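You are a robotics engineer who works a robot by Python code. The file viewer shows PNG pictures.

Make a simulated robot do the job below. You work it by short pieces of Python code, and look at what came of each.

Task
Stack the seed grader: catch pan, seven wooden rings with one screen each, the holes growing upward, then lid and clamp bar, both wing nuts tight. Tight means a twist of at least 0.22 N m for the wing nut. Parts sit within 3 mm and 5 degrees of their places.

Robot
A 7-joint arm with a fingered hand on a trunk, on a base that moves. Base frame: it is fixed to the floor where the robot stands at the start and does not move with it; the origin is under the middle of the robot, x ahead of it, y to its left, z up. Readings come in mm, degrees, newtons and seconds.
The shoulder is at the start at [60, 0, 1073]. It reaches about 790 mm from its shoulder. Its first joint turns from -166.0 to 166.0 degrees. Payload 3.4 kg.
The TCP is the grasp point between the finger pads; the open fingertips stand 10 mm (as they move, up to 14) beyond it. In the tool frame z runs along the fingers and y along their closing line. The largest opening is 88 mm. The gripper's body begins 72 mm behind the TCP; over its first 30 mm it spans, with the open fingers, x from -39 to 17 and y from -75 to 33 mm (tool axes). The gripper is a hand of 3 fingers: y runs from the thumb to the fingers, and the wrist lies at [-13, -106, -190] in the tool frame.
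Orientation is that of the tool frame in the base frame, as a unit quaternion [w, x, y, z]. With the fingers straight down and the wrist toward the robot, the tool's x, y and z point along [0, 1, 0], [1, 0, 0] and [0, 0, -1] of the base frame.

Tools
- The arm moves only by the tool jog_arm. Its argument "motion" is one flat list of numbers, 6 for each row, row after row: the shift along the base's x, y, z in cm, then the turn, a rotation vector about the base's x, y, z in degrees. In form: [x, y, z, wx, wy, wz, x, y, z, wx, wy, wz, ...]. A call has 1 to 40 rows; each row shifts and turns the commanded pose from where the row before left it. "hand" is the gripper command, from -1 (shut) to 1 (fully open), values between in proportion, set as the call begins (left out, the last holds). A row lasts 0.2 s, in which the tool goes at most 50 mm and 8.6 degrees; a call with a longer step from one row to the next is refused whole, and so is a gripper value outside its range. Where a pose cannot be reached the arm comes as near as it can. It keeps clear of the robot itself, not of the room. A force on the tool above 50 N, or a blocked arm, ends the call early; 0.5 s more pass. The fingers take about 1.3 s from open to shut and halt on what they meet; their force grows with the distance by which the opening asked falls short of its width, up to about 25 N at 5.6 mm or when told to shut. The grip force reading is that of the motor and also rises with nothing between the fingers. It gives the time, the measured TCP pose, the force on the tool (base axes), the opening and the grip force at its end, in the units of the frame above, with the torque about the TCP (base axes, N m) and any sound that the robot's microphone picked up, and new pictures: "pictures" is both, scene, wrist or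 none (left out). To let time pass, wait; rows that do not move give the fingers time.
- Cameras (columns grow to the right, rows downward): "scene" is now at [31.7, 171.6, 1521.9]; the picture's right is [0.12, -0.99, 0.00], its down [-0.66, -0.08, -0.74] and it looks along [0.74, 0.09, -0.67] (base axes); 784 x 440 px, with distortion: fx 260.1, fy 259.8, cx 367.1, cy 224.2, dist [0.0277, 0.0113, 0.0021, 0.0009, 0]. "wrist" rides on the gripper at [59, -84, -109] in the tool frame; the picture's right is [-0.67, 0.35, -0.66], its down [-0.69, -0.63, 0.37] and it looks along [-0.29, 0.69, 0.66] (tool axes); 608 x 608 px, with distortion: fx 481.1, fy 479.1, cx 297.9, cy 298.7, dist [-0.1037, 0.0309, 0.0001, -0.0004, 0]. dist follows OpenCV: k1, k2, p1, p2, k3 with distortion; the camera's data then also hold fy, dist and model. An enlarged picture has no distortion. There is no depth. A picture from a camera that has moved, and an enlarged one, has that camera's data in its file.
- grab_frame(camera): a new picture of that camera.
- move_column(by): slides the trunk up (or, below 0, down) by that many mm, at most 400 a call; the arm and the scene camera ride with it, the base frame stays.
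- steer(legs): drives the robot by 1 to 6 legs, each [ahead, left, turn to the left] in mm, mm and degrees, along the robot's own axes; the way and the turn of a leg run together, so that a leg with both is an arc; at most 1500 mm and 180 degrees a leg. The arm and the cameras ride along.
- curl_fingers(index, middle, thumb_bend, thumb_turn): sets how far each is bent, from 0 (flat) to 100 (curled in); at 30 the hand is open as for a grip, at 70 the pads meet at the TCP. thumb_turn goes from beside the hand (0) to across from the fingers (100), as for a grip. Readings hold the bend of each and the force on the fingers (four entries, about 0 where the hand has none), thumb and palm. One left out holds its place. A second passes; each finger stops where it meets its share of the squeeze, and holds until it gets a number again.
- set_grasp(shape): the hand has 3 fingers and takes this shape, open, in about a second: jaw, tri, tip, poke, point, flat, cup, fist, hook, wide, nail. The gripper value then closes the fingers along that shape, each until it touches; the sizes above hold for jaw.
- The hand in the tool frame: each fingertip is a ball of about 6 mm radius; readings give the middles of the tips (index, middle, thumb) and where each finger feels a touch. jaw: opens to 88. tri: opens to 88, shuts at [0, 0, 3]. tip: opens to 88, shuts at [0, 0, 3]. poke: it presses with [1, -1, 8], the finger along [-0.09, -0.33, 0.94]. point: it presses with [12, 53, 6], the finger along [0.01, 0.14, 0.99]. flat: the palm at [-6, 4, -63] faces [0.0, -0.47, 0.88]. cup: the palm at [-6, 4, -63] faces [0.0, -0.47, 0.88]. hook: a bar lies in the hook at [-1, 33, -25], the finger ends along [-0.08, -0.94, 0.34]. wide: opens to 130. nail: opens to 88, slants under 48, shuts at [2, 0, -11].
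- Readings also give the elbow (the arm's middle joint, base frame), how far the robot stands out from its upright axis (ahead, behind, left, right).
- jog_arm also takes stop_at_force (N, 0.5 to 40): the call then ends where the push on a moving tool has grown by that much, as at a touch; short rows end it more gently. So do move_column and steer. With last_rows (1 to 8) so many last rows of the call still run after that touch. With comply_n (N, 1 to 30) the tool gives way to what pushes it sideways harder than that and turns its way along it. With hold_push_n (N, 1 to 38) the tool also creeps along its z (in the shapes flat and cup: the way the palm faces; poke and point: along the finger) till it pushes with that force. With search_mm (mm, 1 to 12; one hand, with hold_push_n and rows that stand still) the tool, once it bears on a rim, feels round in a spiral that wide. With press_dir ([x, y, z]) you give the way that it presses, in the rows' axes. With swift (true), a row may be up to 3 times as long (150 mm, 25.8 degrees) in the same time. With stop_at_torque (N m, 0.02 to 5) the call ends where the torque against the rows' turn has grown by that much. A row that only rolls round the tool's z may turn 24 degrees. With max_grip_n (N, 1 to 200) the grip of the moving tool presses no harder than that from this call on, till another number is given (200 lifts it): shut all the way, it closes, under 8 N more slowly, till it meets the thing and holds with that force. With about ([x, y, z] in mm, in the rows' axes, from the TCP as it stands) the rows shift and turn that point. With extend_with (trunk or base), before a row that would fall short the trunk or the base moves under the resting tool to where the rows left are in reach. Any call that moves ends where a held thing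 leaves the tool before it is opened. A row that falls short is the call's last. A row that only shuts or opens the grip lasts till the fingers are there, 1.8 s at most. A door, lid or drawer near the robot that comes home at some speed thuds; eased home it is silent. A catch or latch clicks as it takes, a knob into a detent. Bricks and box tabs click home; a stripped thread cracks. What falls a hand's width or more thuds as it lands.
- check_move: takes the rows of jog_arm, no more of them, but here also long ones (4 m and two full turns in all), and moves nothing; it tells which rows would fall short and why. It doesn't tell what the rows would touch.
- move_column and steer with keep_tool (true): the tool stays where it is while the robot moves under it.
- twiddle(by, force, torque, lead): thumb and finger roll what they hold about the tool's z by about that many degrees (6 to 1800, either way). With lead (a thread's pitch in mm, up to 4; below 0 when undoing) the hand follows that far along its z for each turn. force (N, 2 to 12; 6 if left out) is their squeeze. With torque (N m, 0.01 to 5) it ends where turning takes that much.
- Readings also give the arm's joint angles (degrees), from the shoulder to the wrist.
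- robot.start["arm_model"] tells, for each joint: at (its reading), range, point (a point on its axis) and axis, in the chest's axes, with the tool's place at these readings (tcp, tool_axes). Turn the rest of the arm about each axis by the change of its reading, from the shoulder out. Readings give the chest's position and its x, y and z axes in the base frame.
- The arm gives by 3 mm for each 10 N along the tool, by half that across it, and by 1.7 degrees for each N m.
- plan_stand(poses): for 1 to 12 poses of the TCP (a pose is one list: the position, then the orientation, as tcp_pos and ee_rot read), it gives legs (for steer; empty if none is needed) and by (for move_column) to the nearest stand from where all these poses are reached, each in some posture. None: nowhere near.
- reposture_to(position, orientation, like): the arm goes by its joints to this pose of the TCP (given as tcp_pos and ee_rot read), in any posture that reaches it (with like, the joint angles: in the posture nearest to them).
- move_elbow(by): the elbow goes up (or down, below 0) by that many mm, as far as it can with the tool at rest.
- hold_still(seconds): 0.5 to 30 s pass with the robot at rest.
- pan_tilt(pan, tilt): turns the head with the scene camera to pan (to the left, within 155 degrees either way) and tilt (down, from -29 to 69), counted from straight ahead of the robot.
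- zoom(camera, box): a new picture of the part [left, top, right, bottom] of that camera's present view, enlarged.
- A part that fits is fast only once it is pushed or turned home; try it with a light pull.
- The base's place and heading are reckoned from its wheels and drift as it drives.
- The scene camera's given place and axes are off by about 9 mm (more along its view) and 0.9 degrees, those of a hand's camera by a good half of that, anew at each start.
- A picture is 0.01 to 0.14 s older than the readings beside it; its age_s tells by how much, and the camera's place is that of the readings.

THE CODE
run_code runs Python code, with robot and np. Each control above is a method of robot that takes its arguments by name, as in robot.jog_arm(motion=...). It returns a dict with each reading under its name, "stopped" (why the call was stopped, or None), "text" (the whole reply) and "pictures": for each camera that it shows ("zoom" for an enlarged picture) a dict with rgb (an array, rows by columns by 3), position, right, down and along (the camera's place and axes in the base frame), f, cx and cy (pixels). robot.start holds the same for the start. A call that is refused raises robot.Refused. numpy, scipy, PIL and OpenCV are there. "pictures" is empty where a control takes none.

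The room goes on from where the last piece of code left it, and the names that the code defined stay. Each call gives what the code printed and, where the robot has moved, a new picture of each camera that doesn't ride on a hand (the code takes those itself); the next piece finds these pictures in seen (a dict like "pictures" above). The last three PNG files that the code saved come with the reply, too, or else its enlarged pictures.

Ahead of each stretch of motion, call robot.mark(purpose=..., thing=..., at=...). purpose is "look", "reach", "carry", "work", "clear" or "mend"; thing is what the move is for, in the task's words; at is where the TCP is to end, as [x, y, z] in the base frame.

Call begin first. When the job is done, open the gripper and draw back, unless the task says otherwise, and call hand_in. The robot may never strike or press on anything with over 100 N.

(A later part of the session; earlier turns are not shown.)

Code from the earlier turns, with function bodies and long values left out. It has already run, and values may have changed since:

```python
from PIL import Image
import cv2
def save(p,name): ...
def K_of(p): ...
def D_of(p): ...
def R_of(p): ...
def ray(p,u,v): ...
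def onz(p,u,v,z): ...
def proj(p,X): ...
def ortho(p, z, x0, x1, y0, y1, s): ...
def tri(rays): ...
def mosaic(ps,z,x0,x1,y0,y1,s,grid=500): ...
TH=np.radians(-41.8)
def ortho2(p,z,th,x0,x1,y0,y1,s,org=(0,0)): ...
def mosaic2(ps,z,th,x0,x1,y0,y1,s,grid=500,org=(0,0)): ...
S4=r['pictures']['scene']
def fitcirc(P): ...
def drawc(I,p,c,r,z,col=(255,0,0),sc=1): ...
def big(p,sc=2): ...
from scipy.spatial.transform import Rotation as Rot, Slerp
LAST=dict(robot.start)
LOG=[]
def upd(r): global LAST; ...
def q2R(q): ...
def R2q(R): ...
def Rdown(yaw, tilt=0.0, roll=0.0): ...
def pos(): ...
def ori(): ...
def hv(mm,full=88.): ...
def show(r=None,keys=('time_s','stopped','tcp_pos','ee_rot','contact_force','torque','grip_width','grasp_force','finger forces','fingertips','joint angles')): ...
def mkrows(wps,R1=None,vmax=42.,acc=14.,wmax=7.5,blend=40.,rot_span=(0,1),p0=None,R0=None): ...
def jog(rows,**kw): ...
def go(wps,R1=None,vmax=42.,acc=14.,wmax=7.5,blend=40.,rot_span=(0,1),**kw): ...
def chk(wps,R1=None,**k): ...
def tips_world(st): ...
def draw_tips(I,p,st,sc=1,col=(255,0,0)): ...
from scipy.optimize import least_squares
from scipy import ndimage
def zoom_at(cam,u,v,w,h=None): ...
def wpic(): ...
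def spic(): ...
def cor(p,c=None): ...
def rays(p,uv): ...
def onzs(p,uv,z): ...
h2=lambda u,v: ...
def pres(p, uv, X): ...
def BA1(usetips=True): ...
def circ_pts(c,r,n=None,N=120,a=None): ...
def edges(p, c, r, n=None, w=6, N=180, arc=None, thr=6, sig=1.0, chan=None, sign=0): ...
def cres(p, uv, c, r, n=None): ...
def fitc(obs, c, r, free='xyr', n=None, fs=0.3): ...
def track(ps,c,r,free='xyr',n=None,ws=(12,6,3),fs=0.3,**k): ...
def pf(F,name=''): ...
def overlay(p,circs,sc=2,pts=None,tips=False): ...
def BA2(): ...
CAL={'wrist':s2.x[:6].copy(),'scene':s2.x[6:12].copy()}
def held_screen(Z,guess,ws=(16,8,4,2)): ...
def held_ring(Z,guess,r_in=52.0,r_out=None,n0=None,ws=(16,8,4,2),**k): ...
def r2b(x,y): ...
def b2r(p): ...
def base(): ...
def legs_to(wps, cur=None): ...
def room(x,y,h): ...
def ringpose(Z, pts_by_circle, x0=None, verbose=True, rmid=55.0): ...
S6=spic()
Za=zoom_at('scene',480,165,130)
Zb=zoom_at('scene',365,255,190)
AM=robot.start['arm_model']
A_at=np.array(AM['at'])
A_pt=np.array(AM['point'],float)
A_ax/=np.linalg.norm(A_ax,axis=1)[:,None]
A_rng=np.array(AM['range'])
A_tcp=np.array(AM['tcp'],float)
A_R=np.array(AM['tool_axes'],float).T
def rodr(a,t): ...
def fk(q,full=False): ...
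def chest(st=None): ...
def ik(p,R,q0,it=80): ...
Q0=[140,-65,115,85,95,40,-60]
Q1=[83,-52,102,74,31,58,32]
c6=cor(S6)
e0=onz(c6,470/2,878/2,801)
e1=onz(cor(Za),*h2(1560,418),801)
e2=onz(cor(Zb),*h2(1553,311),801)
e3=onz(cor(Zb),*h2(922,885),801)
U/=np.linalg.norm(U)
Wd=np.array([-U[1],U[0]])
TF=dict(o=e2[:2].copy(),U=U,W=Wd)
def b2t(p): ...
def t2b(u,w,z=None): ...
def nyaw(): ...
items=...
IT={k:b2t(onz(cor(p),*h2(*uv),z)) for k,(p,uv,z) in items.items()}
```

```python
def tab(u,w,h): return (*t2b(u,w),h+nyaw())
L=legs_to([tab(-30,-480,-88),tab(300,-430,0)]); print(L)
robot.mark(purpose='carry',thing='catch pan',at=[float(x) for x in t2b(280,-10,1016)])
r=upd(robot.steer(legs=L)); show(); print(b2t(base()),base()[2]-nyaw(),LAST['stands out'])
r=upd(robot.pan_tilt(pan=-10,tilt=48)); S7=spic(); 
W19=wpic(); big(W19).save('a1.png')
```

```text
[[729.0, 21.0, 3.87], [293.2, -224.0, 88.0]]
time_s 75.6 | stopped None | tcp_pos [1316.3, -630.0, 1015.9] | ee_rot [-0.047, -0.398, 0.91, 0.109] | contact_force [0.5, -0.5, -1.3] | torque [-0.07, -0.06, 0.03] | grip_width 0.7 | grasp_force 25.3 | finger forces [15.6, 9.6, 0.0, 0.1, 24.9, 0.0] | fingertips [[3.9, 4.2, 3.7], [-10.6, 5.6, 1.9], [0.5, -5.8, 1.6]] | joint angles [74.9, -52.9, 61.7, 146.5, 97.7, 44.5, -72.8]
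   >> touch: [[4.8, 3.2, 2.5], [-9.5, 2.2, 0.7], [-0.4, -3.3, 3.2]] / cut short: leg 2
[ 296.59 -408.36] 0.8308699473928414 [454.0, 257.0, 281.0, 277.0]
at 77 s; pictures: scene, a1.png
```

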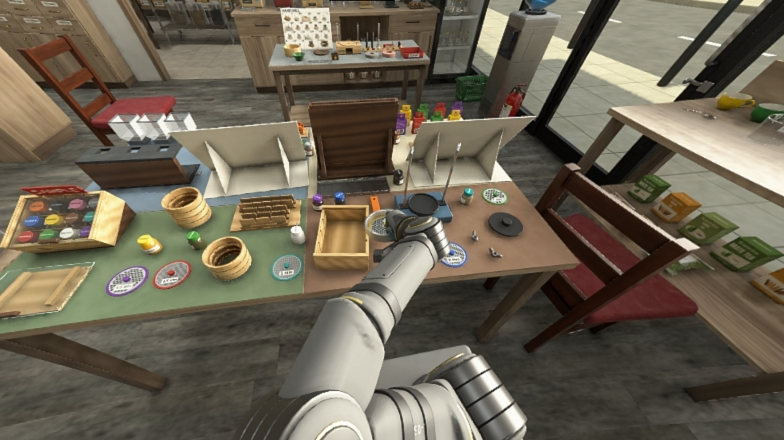

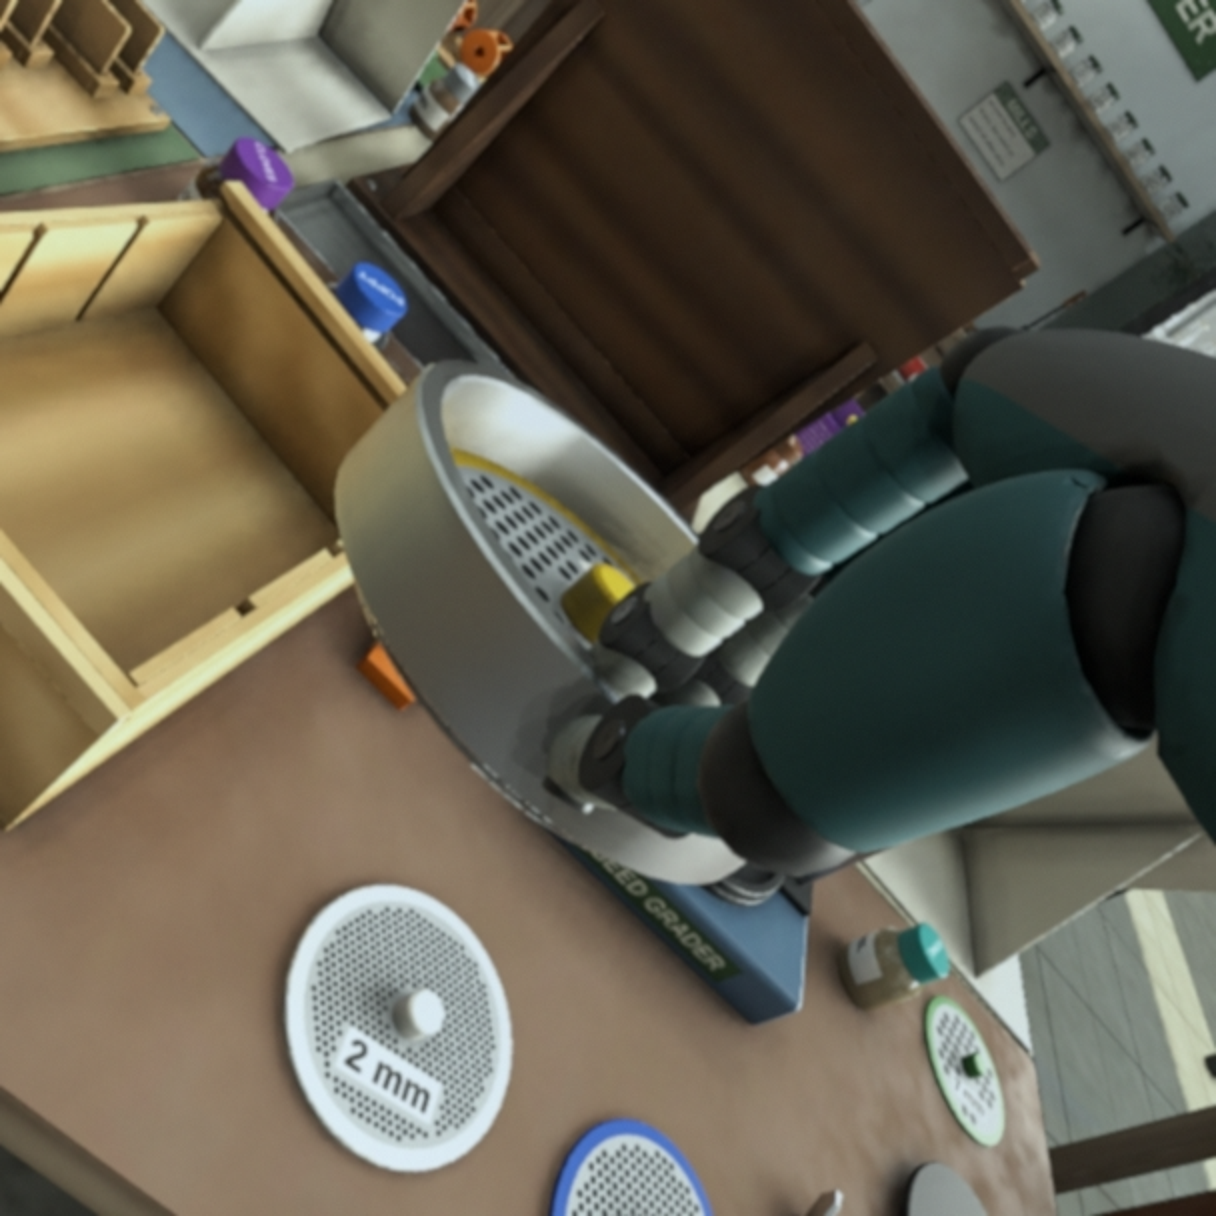

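```python
Zc=zoom_at('scene',425,185,160); big(Zc).save('a1.png')
Zd=zoom_at('scene',490,225,130); big(Zd).save('a2.png')
Ze=zoom_at('scene',205,240,210); big(Ze).save('a3.png')
```

```text
at 77 s; pictures: a1.png, a2.png, a3.png
```

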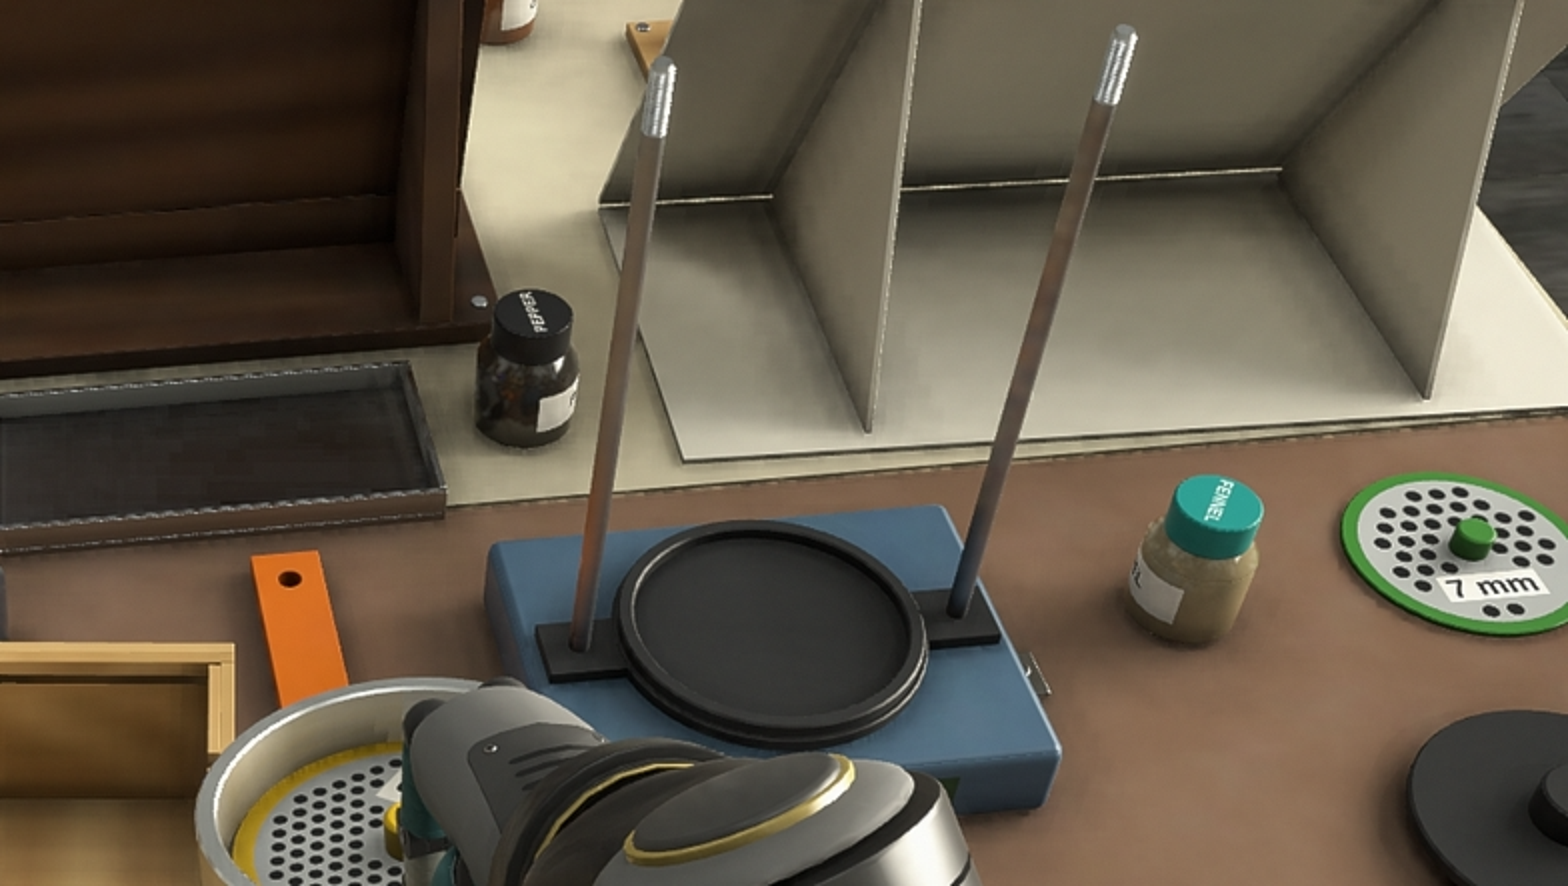

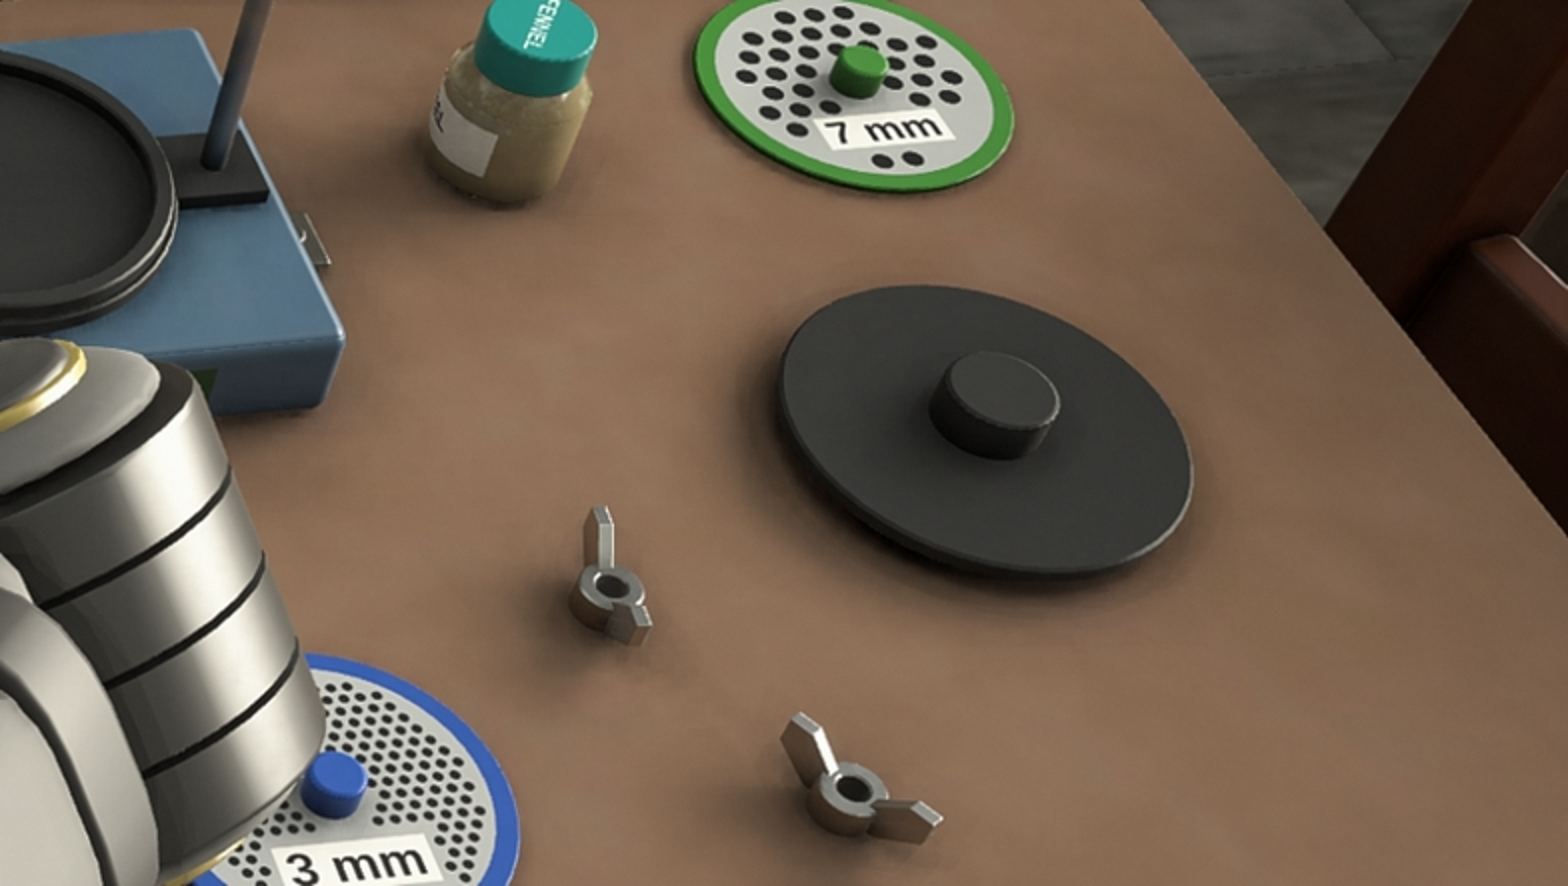

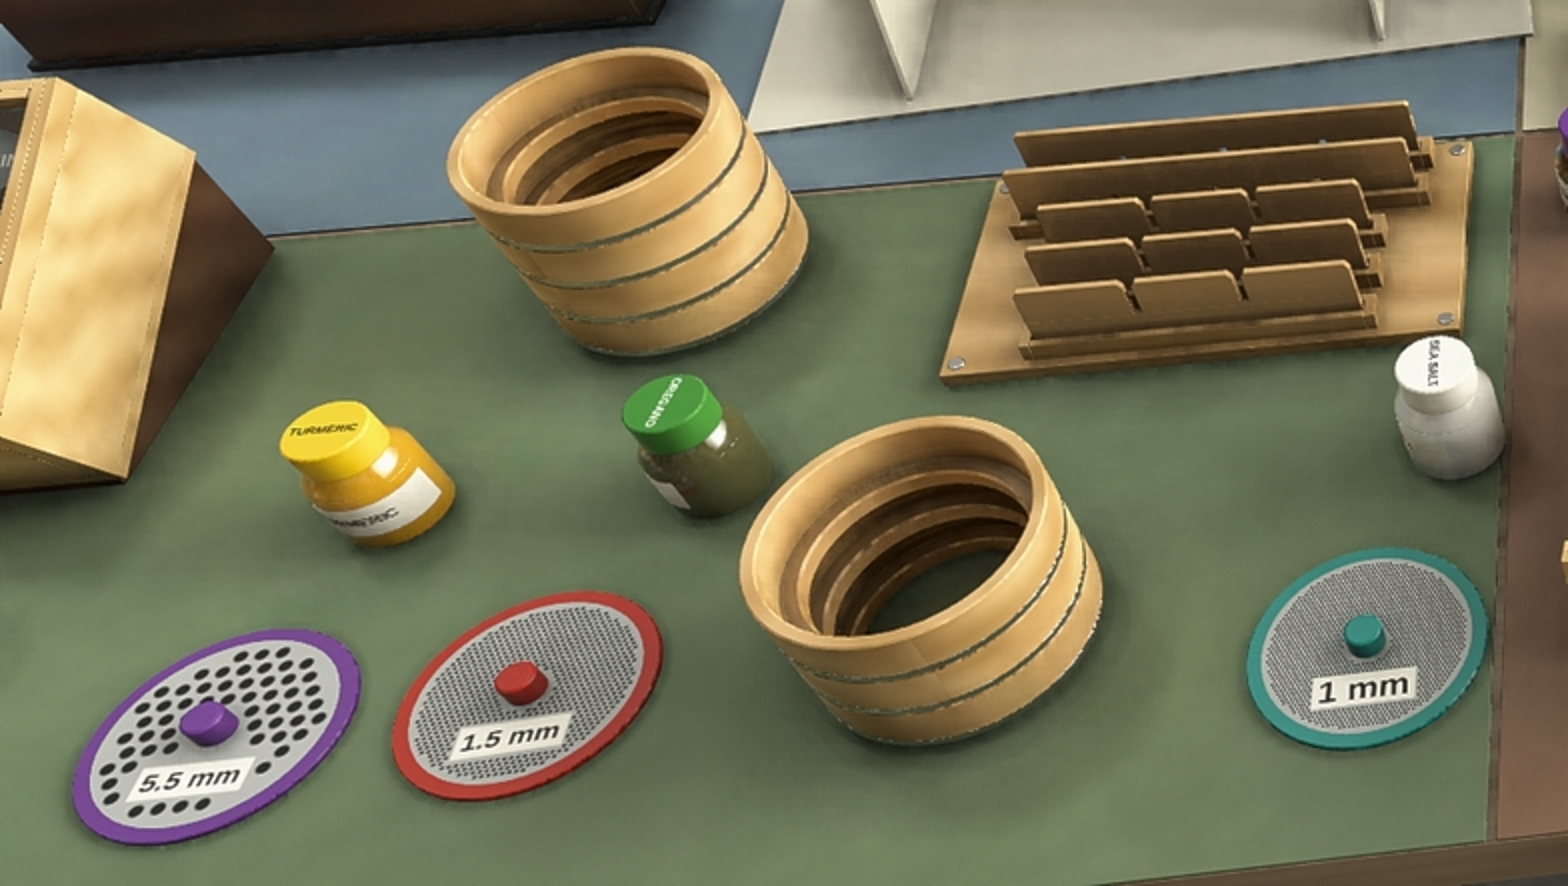

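```python
def moved(p,x):
    # apply a planar correction (dx,dy,dyaw deg about the camera) to a picture's pose
    q=dict(p); Rz=Rot.from_euler('z',x[2],degrees=True).as_matrix()
    q['position']=np.asarray(p['position'])+[x[0],x[1],0]
    for k in('right','down','along'): q[k]=Rz@np.asarray(p[k])
    return q
P2={'s7':[(Za,(760,233)),(Zc,(1474,530)),(Zd,(860,62))],'lid':[(Za,(1038,342)),(Zd,(1001,390))],'nut1':[(Za,(992,513)),(Zd,(612,585))],'nut2':[(Za,(1203,549)),(Zd,(854,789))],
's3':[(Za,(1006,645)),(Zd,(336,773))],'barhole':[(Za,(98,572)),(Zc,(290,578))],'rodL':[(Za,(415,497)),(Zc,(579,647))],'rodR':[(Za,(603,381)),(Zc,(957,612))],'fennel':[(Za,(681,243)),(Zc,(1217,502))],
's1':[(Zb,(1317,245)),(Ze,(1363,630))],'s15':[(Zb,(762,626)),(Ze,(517,675))],'s5':[(Zb,(535,815)),(Ze,(205,717))],'k1':[(Zb,(747,269)),(Ze,(956,364))],'k2':[(Zb,(1064,62)),(Ze,(1445,319))],'k3':[(Zb,(584,149)),(Ze,(1004,188))],
'oregano':[(Zb,(672,355)),(Ze,(666,404))],'turmeric':[(Zb,(401,530)),(Ze,(327,432))],'salt':[(Zb,(1196,45)),(Ze,(1435,362))],'basec':[(Za,(762,438)),(Zc,(1060,745))],'boxc':[(Za,(288,560)),(Zc,(235,645))]}
names=list(P2)
def view(p,x):
    q=cor(p,x[:6])
    return moved(q,x[6:9]) if (p is Za or p is Zb) else q
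X0=np.array([onz(cor(P2[n][1][0]),*h2(*P2[n][1][1]),815) for n in names])
def f(x):
    X=x[9:].reshape(-1,3); out=[]
    V={id(p):view(p,x) for p in (Za,Zb,Zc,Zd,Ze)}
    for n,Xi in zip(names,X):
        for p,uv in P2[n]: out+=list(pres(V[id(p)],h2(*uv),Xi)/0.6)
        if n in('s7','s3','s1','s15','s5'): out.append((Xi[2]-813.2)/0.8)
    out+=list((x[:3]-CAL['scene'][:3])/0.2)+list((x[3:6]-CAL['scene'][3:])/3)
    return np.array(out)
s3_=least_squares(f,np.r_[CAL['scene'],0,0,0,X0.ravel()],loss='soft_l1')
print(s3_.x[:9],s3_.cost)
CAL['scene']=s3_.x[:6].copy()
XW=dict(zip(names,s3_.x[9:].reshape(-1,3)))
Za2,Zb2=view(Za,s3_.x),view(Zb,s3_.x)
# table frame anew, from the edge as seen now
e1=onz(Za2,*h2(1560,418),801); e2=onz(Zb2,*h2(1553,311),801); e3=onz(Zb2,*h2(922,885),801)
U=(e1-e3)[:2]; U/=np.linalg.norm(U); TF=dict(o=e2[:2].copy(),U=U,W=np.array([-U[1],U[0]]))
def b2t3(p): return np.r_[b2t(p),p[2]]
for n in names: print(n,b2t3(XW[n]).round(1))
print('robot',b2t(base()),base()[2]-nyaw())
def vert(p,uv,xy):
    o,d=ray(cor(p),*uv); t=((np.asarray(xy)[:2]-o[:2])@d[:2])/(d[:2]@d[:2]); X=o+t*d; return X[2],np.linalg.norm(X[:2]-np.asarray(xy)[:2])
print('rod tops',vert(Zc,h2(663,62),XW['rodL']),vert(Zc,h2(1125,30),XW['rodR']),'thread start',vert(Zc,h2(655,131),XW['rodL']),vert(Zc,h2(1107,98),XW['rodR']))
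gc=(XW['rodL']+XW['rodR'])/2
Fg1=track([Zc],[gc[0],gc[1],842],52,ws=(5,3),thr=1.5,arc=(60,210)); pf(Fg1)
FA=track([Ze,Zb2],t2b(-228,124,878),57.5,free='xyzr',ws=(10,5,2),arc=(90,200)); pf(FA,'A'); print(b2t3(FA['c']))
FB=track([Ze,Zb2],t2b(-410,358,902),57.5,free='xyzr',ws=(10,5,2),arc=(90,200)); pf(FB,'B'); print(b2t3(FB['c']))
overlay(Zc,[Fg1]).save('a1.png'); overlay(Ze,[FA,FB]).save('a2.png'); overlay(Zb2,[FA,FB]).save('a3.png')
```

```text
[ -0.15  -0.14  -0.07  -1.77   4.45  -2.08 -13.55  30.3   -1.79] 8.407779218187946
s7 [756.  337.9 813.1]
lid [721.5 183.1 824.1]
nut1 [585.7 134.8 810.8]
nut2 [621.6  58.6 811. ]
s3 [484.3  80.2 813.2]
barhole [267.1 373.1 810.4]
rodL [364.6 288.6 841.6]
rodR [512.8 288.7 841.1]
fennel [624.1 319.2 858.3]
s1 [-55.1  97.9 813.1]
s15 [-400.4  118.9  813.6]
s5 [-519.7  114.6  813. ]
k1 [-260.6  278.5  808.3]
k2 [-31.  278.5 808.4]
k3 [-261.5  399.1  809.6]
oregano [-353.3  224.3  856.8]
turmeric [-493.   226.4  856.6]
salt [-22.1 204.7 857.5]
basec [531.2 220.5 833.9]
boxc [230.2 267.  877.7]
robot [ 286.12 -406.66] 2.585686322100031
rod tops (np.float64(1088.3572821518337), np.float64(0.16117218120089125)) (np.float64(1088.2634734803264), np.float64(0.5147214417498868)) thread start (np.float64(1064.1739738678348), np.float64(0.4548959854526892)) (np.float64(1064.3405942285594), np.float64(0.018754872543401628))
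 c [1259.85 -293.75  842.  ] r 52.27 tilt [0. 0.] med 0.01 inl 0.99 N 75
A c [ 898.52 -883.56  882.84] r 52.40 tilt [0. 0.] med 0.17 inl 0.83 N 89
[-229.48  121.82  882.84]
B c [ 602.56 -836.88  901.57] r 58.10 tilt [0. 0.] med 0.04 inl 0.98 N 108
[-409.05  361.67  901.57]
at 77 s; pictures: a1.png, a2.png, a3.png
```

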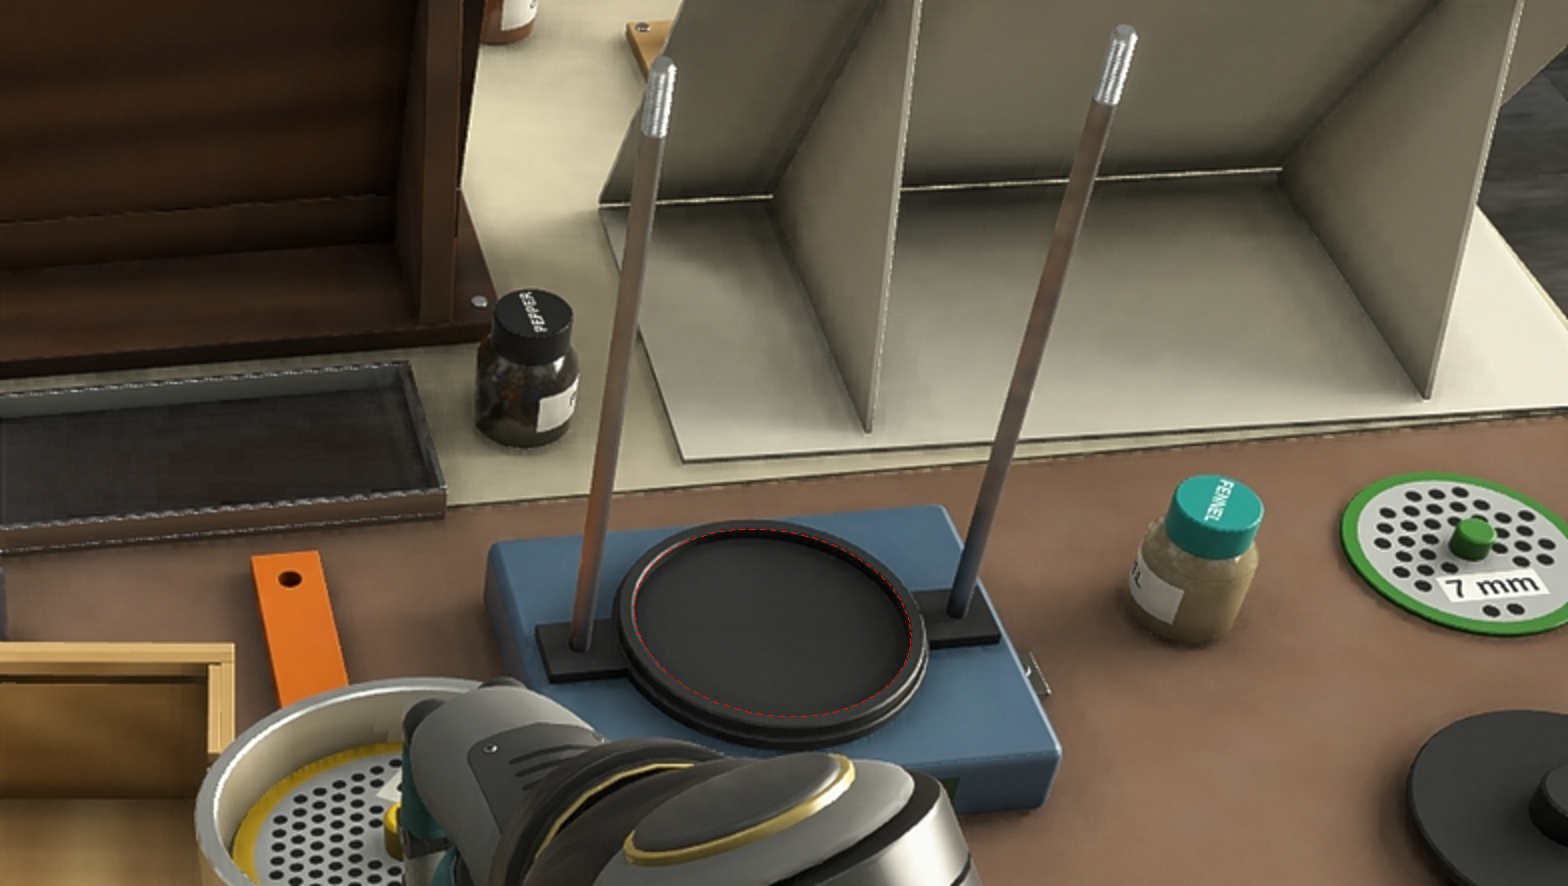

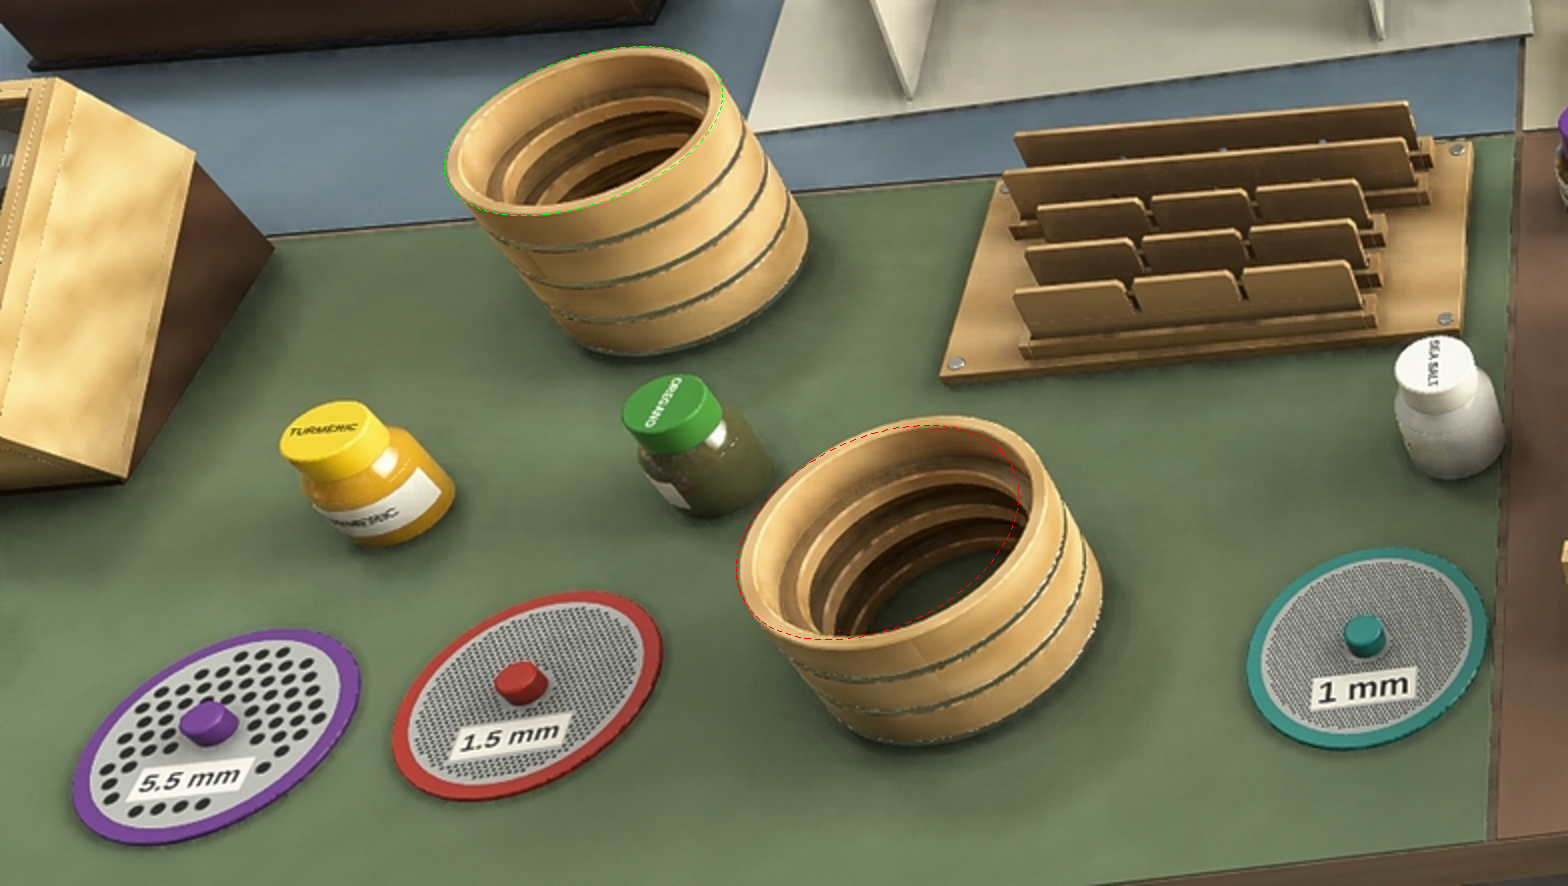

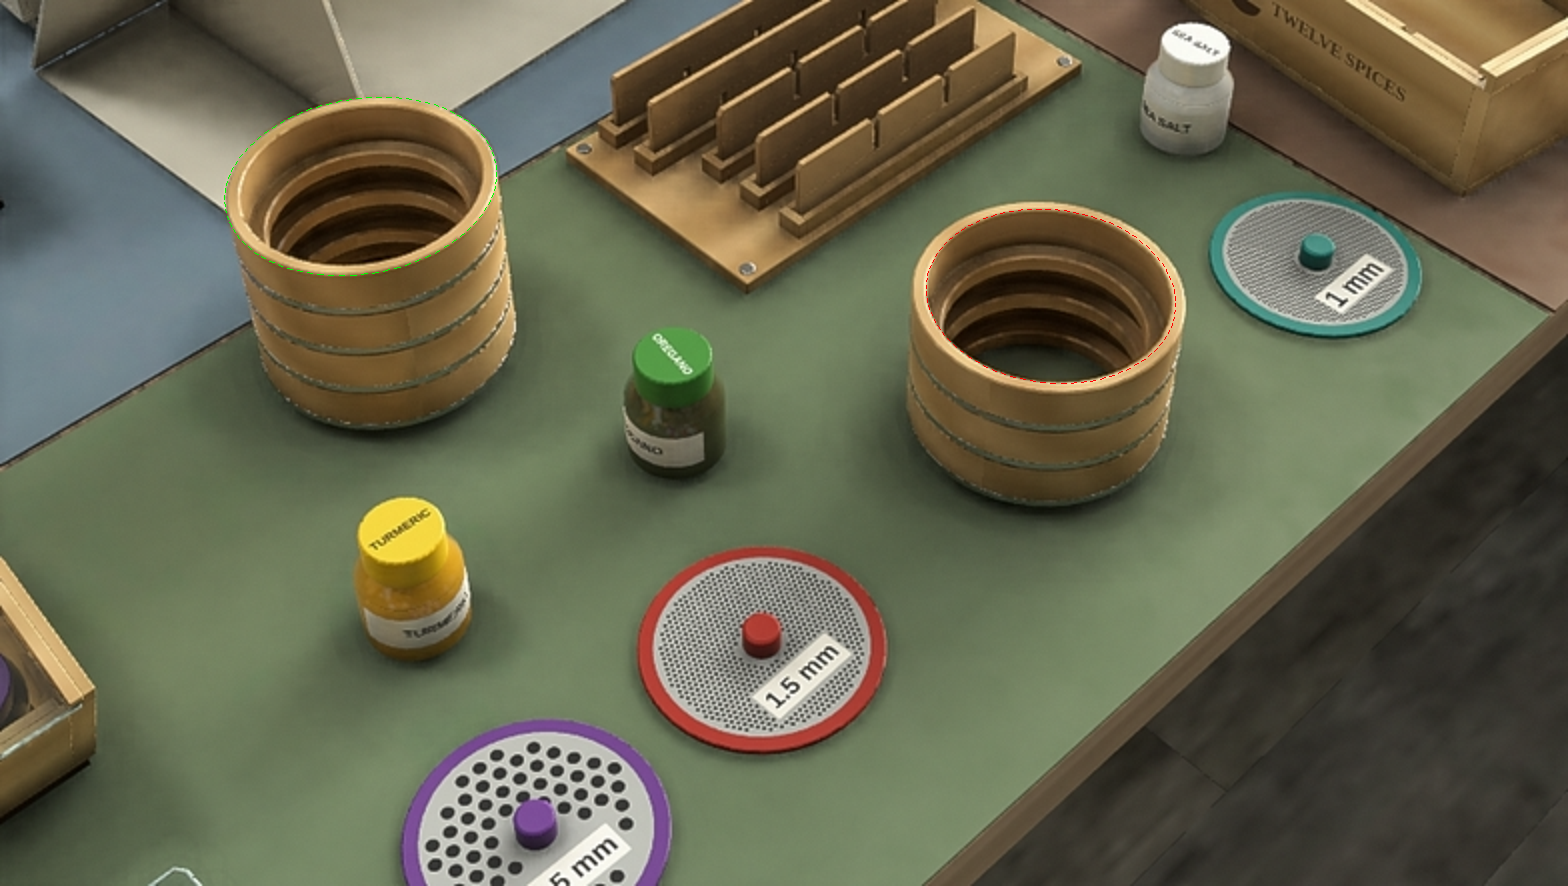

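```python
G=np.array([438.7,288.7])
for z in (842,844,846,848):
    F=track([Zc],np.r_[t2b(*G),z],52.2,free='xy',ws=(5,3),thr=1.5,arc=(60,210)); print(z,b2t(F['c']))
def patch(p,u,w,z,half,s=0.5):
    n=int(round(2*half/s)); a=(np.arange(n)-(n-1)/2)*s
    UU,WW=np.meshgrid(u+a,w-a)
    XY=TF['o']+UU.reshape(-1,1)*TF['U']+WW.reshape(-1,1)*TF['W']
    m=proj(cor(p),np.c_[XY,np.full(len(XY),z)]).astype(np.float32).reshape(n,n,2)
    return cv2.remap(np.asarray(p['rgb']).astype(np.uint8),m[...,0],m[...,1],cv2.INTER_LINEAR,borderValue=0)
def szoom(X,w=130):
    S=spic(); uv=proj(cor(S),X)[0]
    if not(5<uv[0]<779 and 5<uv[1]<435): return None
    return zoom_at('scene',uv[0],uv[1],w)
LM={}
def addlm(name,u,w,z,half):
    Z=szoom(t2b(u,w,z)); LM[name]=dict(u=u,w=w,z=z,half=half,img=patch(Z,u,w,z,half))
for n,h in (('fennel',15),('oregano',15),('turmeric',15),('salt',15),('k1',16),('k2',16),('s7',36),('s1',36),('s15',36),('s5',36)):
    t=b2t3(XW[n]); 
    if n[0]=='s' and n!='salt': addlm(n,t[0],t[1]-24,802.7,22)
    else: addlm(n,t[0],t[1],t[2],h)
pp=b2t3(onz(cor(Zc),*h2(533,311),857.5)); addlm('pepper',pp[0],pp[1],857.5,15)
addlm('junction',0,22,801,20); addlm('boxc',226,262,877.7,14); addlm('basec',520,230,834,16)
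pp=b2t3(onz(cor(Zc),*h2(683,460),802)); addlm('sheetc',pp[0],pp[1],802,20)
pp=b2t3(onz(cor(Zc),*h2(1512,0),802)); addlm('nut2',621.6,58.6,811,12)
Image.fromarray(np.concatenate([cv2.resize(v['img'],(96,96)) for v in LM.values()],1)).save('a1.png')
def reloc(search=45,verbose=True,only=None,update=True):
    res=[]; S=spic(); cs=cor(S)
    for n,l in LM.items():
        if only and n not in only: continue
        uv=proj(cs,t2b(l['u'],l['w'],l['z']))[0]
        if not(15<uv[0]<769 and 15<uv[1]<425): continue
        Z=zoom_at('scene',uv[0],uv[1],130)
        big_=patch(Z,l['u'],l['w'],l['z'],l['half']+search)
        m=cv2.matchTemplate(big_.astype(np.float32),l['img'].astype(np.float32),cv2.TM_CCOEFF_NORMED)
        _,mx,_,(i,j)=cv2.minMaxLoc(m)
        if 0<i<m.shape[1]-1 and 0<j<m.shape[0]-1 and mx>0.6:
            di=0.5*(m[j,i-1]-m[j,i+1])/(m[j,i-1]-2*m[j,i]+m[j,i+1]); dj=0.5*(m[j-1,i]-m[j+1,i])/(m[j-1,i]-2*m[j,i]+m[j+1,i])
            res.append((n,np.array([l['u'],l['w']]),np.array([l['u']+(i+di)*0.5-search,l['w']-(j+dj)*0.5+search]),mx))
    A=np.array([x[1] for x in res]); B=np.array([x[2] for x in res])
    def fit(idx):
        a=A[idx]-A[idx].mean(0); b=B[idx]-B[idx].mean(0)
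        th=np.arctan2((a[:,0]*b[:,1]-a[:,1]*b[:,0]).sum(),(a*b).sum()); R=np.array([[np.cos(th),-np.sin(th)],[np.sin(th),np.cos(th)]])
        return R,B[idx].mean(0)-R@A[idx].mean(0),th
    best=None
    for i in range(len(A)):
        for j in range(i):
            R,t,th=fit([i,j]); e=np.linalg.norm(A@R.T+t-B,axis=1); sc=np.maximum(0,3.5-e).sum()
            if abs(th)<0.08 and (best is None or sc>best[0]): best=(sc,np.where(e<3.5)[0])
    R,t,th=fit(best[1]); e=A@R.T+t-B
    if verbose: print('reloc: turn %.2f, shift at grader'%np.degrees(th),R@G+t-G,'inliers %d/%d'%(len(best[1]),len(A)),' '.join('%s(%.1f,%.1f)'%(x[0],*ee) for x,ee in zip(res,e)))
    if update and len(best[1])>=3:
        o=t2b(*t); U=R[0,0]*TF['U']+R[1,0]*TF['W']; TF.update(o=o,U=U,W=np.array([-U[1],U[0]]))
    if verbose: print('robot in table frame',b2t(base()),'heading %.1f'%((base()[2]-nyaw()+180)%360-180))
L=legs_to([tab(318,-280,0)]); print(L)
robot.mark(purpose='carry',thing='catch pan',at=[float(x) for x in t2b(299,138,1016)])
r=upd(robot.steer(legs=L)); show(); print(LAST['stands out'])
reloc()
Z20=zoom_at('wrist',320,290,340); big(Z20).save('a2.png')
Image.fromarray(np.concatenate([cv2.resize(v['img'],(96,96)) for v in LM.values()],1)).save('a1.png')
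```

```text
842 [440.79 292.66]
844 [439.92 290.44]
846 [439.05 288.16]
848 [440.73 291.55]
[[125.9, -34.7, -2.59]]
time_s 78.7 | stopped None | tcp_pos [1263.9, -504.1, 1015.2] | ee_rot [-0.045, -0.378, 0.918, 0.109] | contact_force [0.6, -0.3, -2.0] | torque [-0.05, -0.1, 0.0] | grip_width 0.6 | grasp_force 25.1 | finger forces [14.8, 10.4, 0.0, 0.0, 24.7, 0.1] | fingertips [[3.9, 4.2, 3.7], [-8.1, 5.8, 1.4], [0.5, -5.8, 1.6]] | joint angles [74.9, -52.9, 61.6, 146.5, 97.7, 44.6, -72.8]
   >> touch: [[5.1, 4.1, 1.9], [-8.2, 3.2, 0.5], [0.4, -3.5, 2.4]]
[452.0, 276.0, 276.0, 274.0]
reloc: turn -0.12, shift at grader [2.71 0.17] inliers 14/15 fennel(0.1,0.3) oregano(0.0,0.1) turmeric(0.1,0.2) salt(-0.0,-0.0) k1(-0.1,-0.2) k2(-0.3,-26.1) s7(0.1,0.2) s1(-0.0,0.0) s15(-0.0,0.1) s5(-0.1,0.1) pepper(0.1,0.3) junction(0.0,-0.6) boxc(-0.0,0.1) sheetc(0.0,-0.2) nut2(-0.1,-0.3)
robot in table frame [ 318.72 -282.87] heading 0.4
at 79 s; pictures: scene, a2.png, a1.png
```

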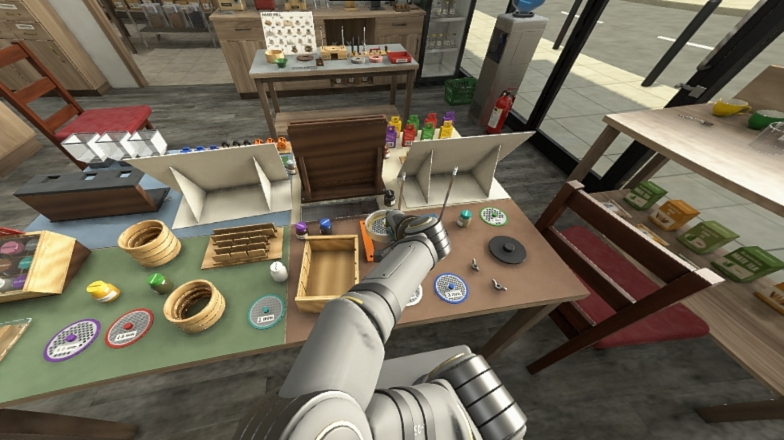

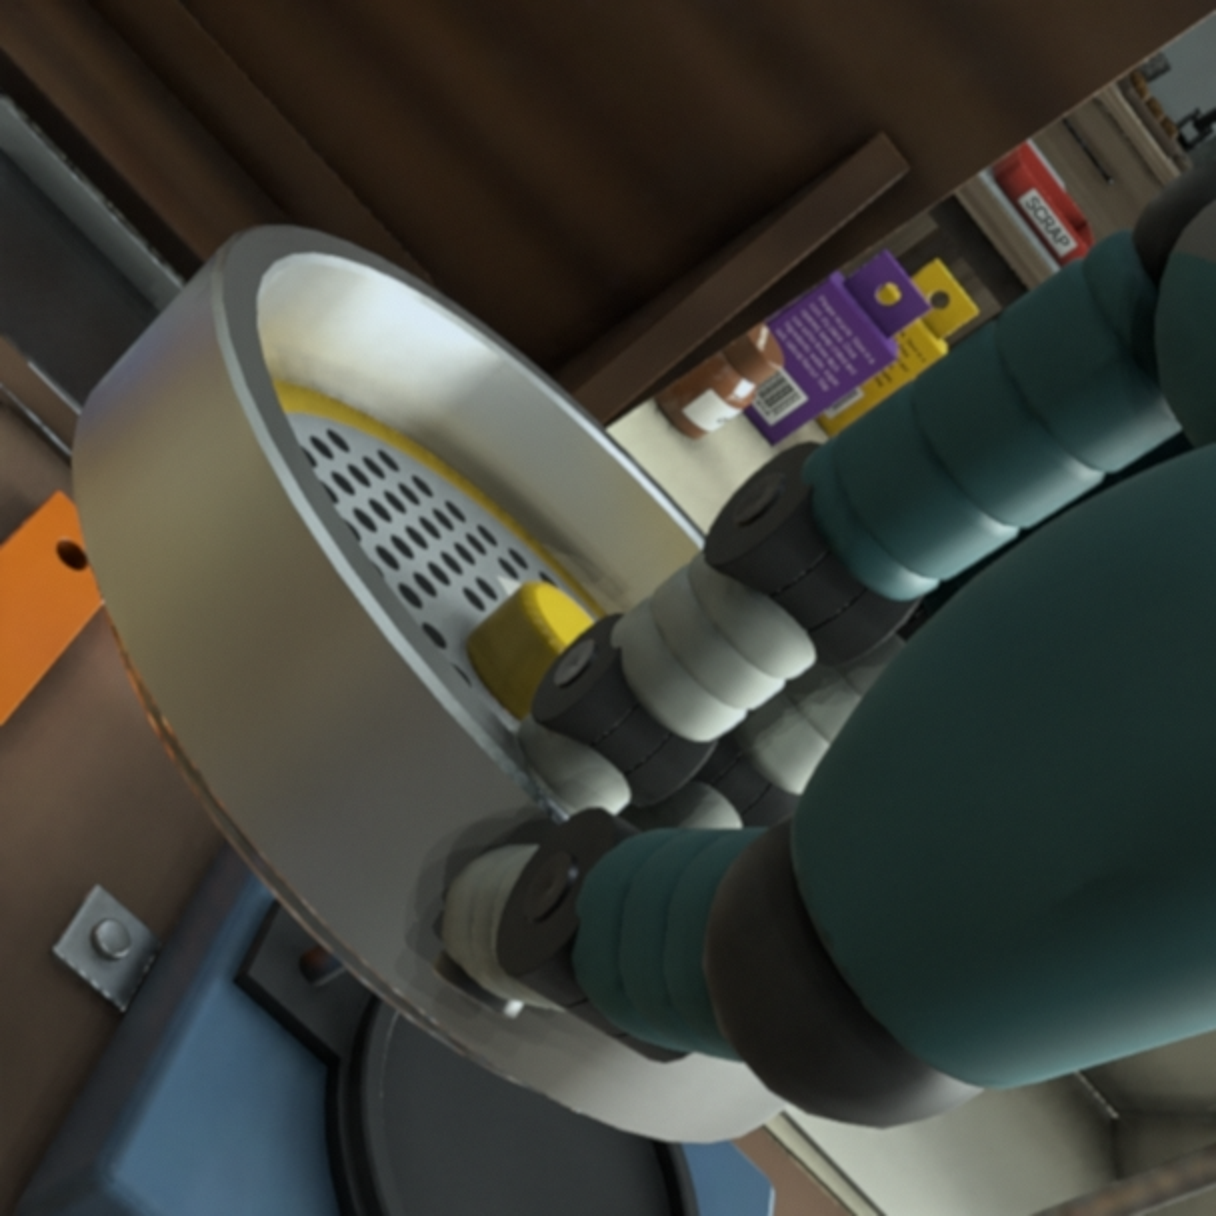

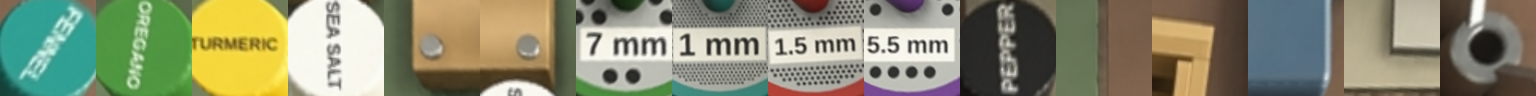

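```python
from matplotlib.path import Path as MPath
```

```text
Traceback (most recent call last):
  File "code44", line 2, in <module>
    from matplotlib.path import Path as MPath
ModuleNotFoundError: No module named 'matplotlib'
at 79 s; pictures: none, as the robot has not moved
```

```python
from scipy.optimize import minimize
def ncoords(p,uv):
    uv=np.asarray(uv,float); return np.c_[(uv[:,0]-p['cx'])/p['f'],(uv[:,1]-p['cy'])/p.get('fy',p['f'])]
HANDPOLY=ncoords(Z20,np.array([(495,720),(510,670),(585,590),(680,520),(690,480),(790,410),(1100,200),(1600,100),(1600,1500),(900,1180),(760,1100),(640,1090),(500,1040),(400,980),(400,850),(500,790)])/2.)
def handmask(p,poly=None):
    poly=HANDPOLY if poly is None else poly
    uv=np.c_[poly[:,0]*p['f']+p['cx'],poly[:,1]*p.get('fy',p['f'])+p['cy']]
    m=np.zeros(p['rgb'].shape[:2],np.uint8); cv2.fillPoly(m,[np.round(uv).astype(np.int32)],1); return m>0
def pinch_pose(x):
    # x: yaw, tilt, roll (deg), depth of the pinch below the rim, radial slack, side slack -> centre, normal (tool frame)
    R=Rot.from_euler('xzy',[0,0,0]).as_matrix()@Rot.from_euler('XZY',[x[1],x[0],x[2]],degrees=True).as_matrix()
    m=np.array([-1.+x[5],-0.5,2.8]); return m+R@np.array([0,55+x[4],-x[3]]),R@np.array([0,0,-1.]),R
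def ring_contours(pc,st,x,N=72):
    Rt=q2R(st['ee_rot']); P=np.array(st['tcp_pos']); ct,nt,R=pinch_pose(x)
    c=P+Rt@ct; n=Rt@nt; e1=Rt@R[:,0]; e2=Rt@R[:,1]
    a=np.linspace(0,2*np.pi,N,endpoint=False); E=np.outer(np.cos(a),e1)+np.outer(np.sin(a),e2); T=np.outer(-np.sin(a),e1)+np.outer(np.cos(a),e2)
    face=((pc['position']-(c+58*E))*E).sum(1)/np.linalg.norm(pc['position']-(c+58*E),axis=1)
    out=[]
    for r_,dz,sel,wt in ((57.7,-0.3,face<0.05,1.),(52.2,-0.2,np.ones(N,bool),1.),(57.7,-23.6,face>0.03,1.)):
        out.append((r_,dz,(c+n*dz+r_*E)[sel],T[sel]))
    return out,c,n
def fit_held(Z,x0=None,verbose=True,search=True,rng=None):
    pc=cor(Z); st=Z['st']; im=np.asarray(Z['rgb']).astype(np.float32); hm=handmask(Z); H,W=hm.shape
    def grads(s):
        return [np.stack([ndimage.gaussian_filter(im[...,k],s,order=o) for k in range(3)],-1)*s for o in((0,1),(1,0))]
    def samp(x,N=72):
        cs,c,n=ring_contours(pc,st,x,N); out=[]
        for r_,dz,X,T in cs:
            uv=proj(pc,X); t=proj(pc,X+0.1*T)-uv; t/=np.linalg.norm(t,axis=1)[:,None]
            ok=(uv[:,0]>6)&(uv[:,0]<W-7)&(uv[:,1]>6)&(uv[:,1]<H-7); uv,t=uv[ok],t[ok]
            ok=~hm[uv[:,1].astype(int),uv[:,0].astype(int)]; out.append((r_,dz,uv[ok],np.c_[t[ok,1],-t[ok,0]]))
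        return out
    def score(x,g):
        s=0
        for r_,dz,uv,nn in samp(x):
            i,j=np.round(uv[:,1]).astype(int),np.round(uv[:,0]).astype(int)
            v=np.linalg.norm(g[0][i,j]*nn[:,:1]+g[1][i,j]*nn[:,1:],axis=1); s+=np.tanh(v/18).sum()
        return s
    x=np.array([0,15,0,9.5,0,0.]) if x0 is None else np.array(x0,float)
    if search:
        g=grads(3.); rng=rng or (9,14,6)
        C=[np.array([a,x[1]+b,c_,d,0,0]) for a in np.arange(-rng[0],rng[0]+.1,1.5) for b in np.arange(-rng[1],rng[1]+.1,2) for c_ in np.arange(-rng[2],rng[2]+.1,3) for d in (x[3]-2,x[3],x[3]+2)]
        sc=np.array([score(c_,g) for c_ in C]); g2=grads(1.5); best=None
        for k in np.argsort(-sc)[:6]:
            o=minimize(lambda y:-score(y,g2)+0.5*(y[4]**2+y[5]**2),C[k],method='Nelder-Mead',options=dict(maxfev=300,initial_simplex=C[k]+np.r_[np.zeros((1,6)),np.eye(6)*1.0]))
            if best is None or o.fun<best.fun: best=o
        x=best.x
    g=grads(1.0); Rt=q2R(st['ee_rot']); P=np.array(st['tcp_pos'])
    for w in (4,2.5):
        obs=[]
        for r_,dz,uv,nn in samp(x,180):
            s=np.arange(-w,w+.01,.25); Q=uv[:,None]+s[None,:,None]*nn[:,None]
            gx,gy=[np.stack([ndimage.map_coordinates(gg[...,k],[Q[...,1],Q[...,0]],order=1) for k in range(3)],-1) for gg in g]
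            v=np.linalg.norm(gx*nn[:,None,:1]+gy*nn[:,None,1:],axis=2); i=v.argmax(1); ok=(v.max(1)>3)&(i>0)&(i<len(s)-1)
            obs.append((r_,dz,Q[np.arange(len(i)),i][ok]))
        def f(y):
            ct,nt,_=pinch_pose(y); c=P+Rt@ct; n=Rt@nt
            return np.r_[np.concatenate([cres(pc,uv,c+n*dz,r_,n) for r_,dz,uv in obs if len(uv)]),y[4]*0.4,y[5]*0.4]
        o=least_squares(f,x,loss='soft_l1',f_scale=0.25); x=o.x
    ct,nt,_=pinch_pose(x); c=P+Rt@ct; n=Rt@nt
    F=dict(x=x,ct=ct,nt=nt,c=c,n=n,r=52.2,med=np.median(np.abs(o.fun)),pts=np.concatenate([u for _,_,u in obs]))
    if verbose: print('held: yaw %.1f tilt %.1f roll %.1f depth %.1f slack %.1f %.1f'%tuple(x),'| table c',b2t3(c),'lean u,w',np.degrees([n[:2]@TF['U'],n[:2]@TF['W']]),'med %.2f N %d'%(F['med'],len(o.fun)))
    return F
def ringcircs(F): return [dict(c=F['c'],r=52.2,n=F['n']),dict(c=F['c'],r=57.8,n=F['n']),dict(c=F['c']-23.6*F['n'],r=57.8,n=F['n'])]
import time; t0=time.time()
Hd=fit_held(Z20,[0,24,0,9.5,0,0]); print(time.time()-t0)
overlay(Z20,ringcircs(Hd)+[(t2b(*G,845.7),52.2),(t2b(*G,845.7),58)],pts=Hd['pts']).save('a1.png')
def RT(yaw=0.,tilt=0.,roll=0.): return Rdown(nyaw()+yaw,tilt,roll)
print(chk([t2b(G[0],100,940),t2b(G[0],G[1]-60,885),t2b(G[0],G[1]-55,860)],RT(0,-22),rot_span=(0,.6)))
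```

```text
held: yaw -1.7 tilt 24.6 roll -3.9 depth 6.9 slack -1.4 -0.0 | table c [ 292.93  192.57 1008.87] lean u,w [-4.01 10.81] med 0.12 N 197
11.948338985443115
would fall short: row 1, 2, 3, 4, 5 (row 1: joint 4 at its end (1 is at the shoulder); short by 5.0 mm and 0.0 degrees; another posture of the arm reaches the last pose; with extend_with the robot looks for a place from which the rows are in reach)
fingertips at the last pose, as now bent (base frame): [[1295.0, -334.0, 859.0], [1303.0, -325.0, 860.0], [1305.0, -338.0, 856.0]]
at 79 s; pictures: scene, a1.png
```

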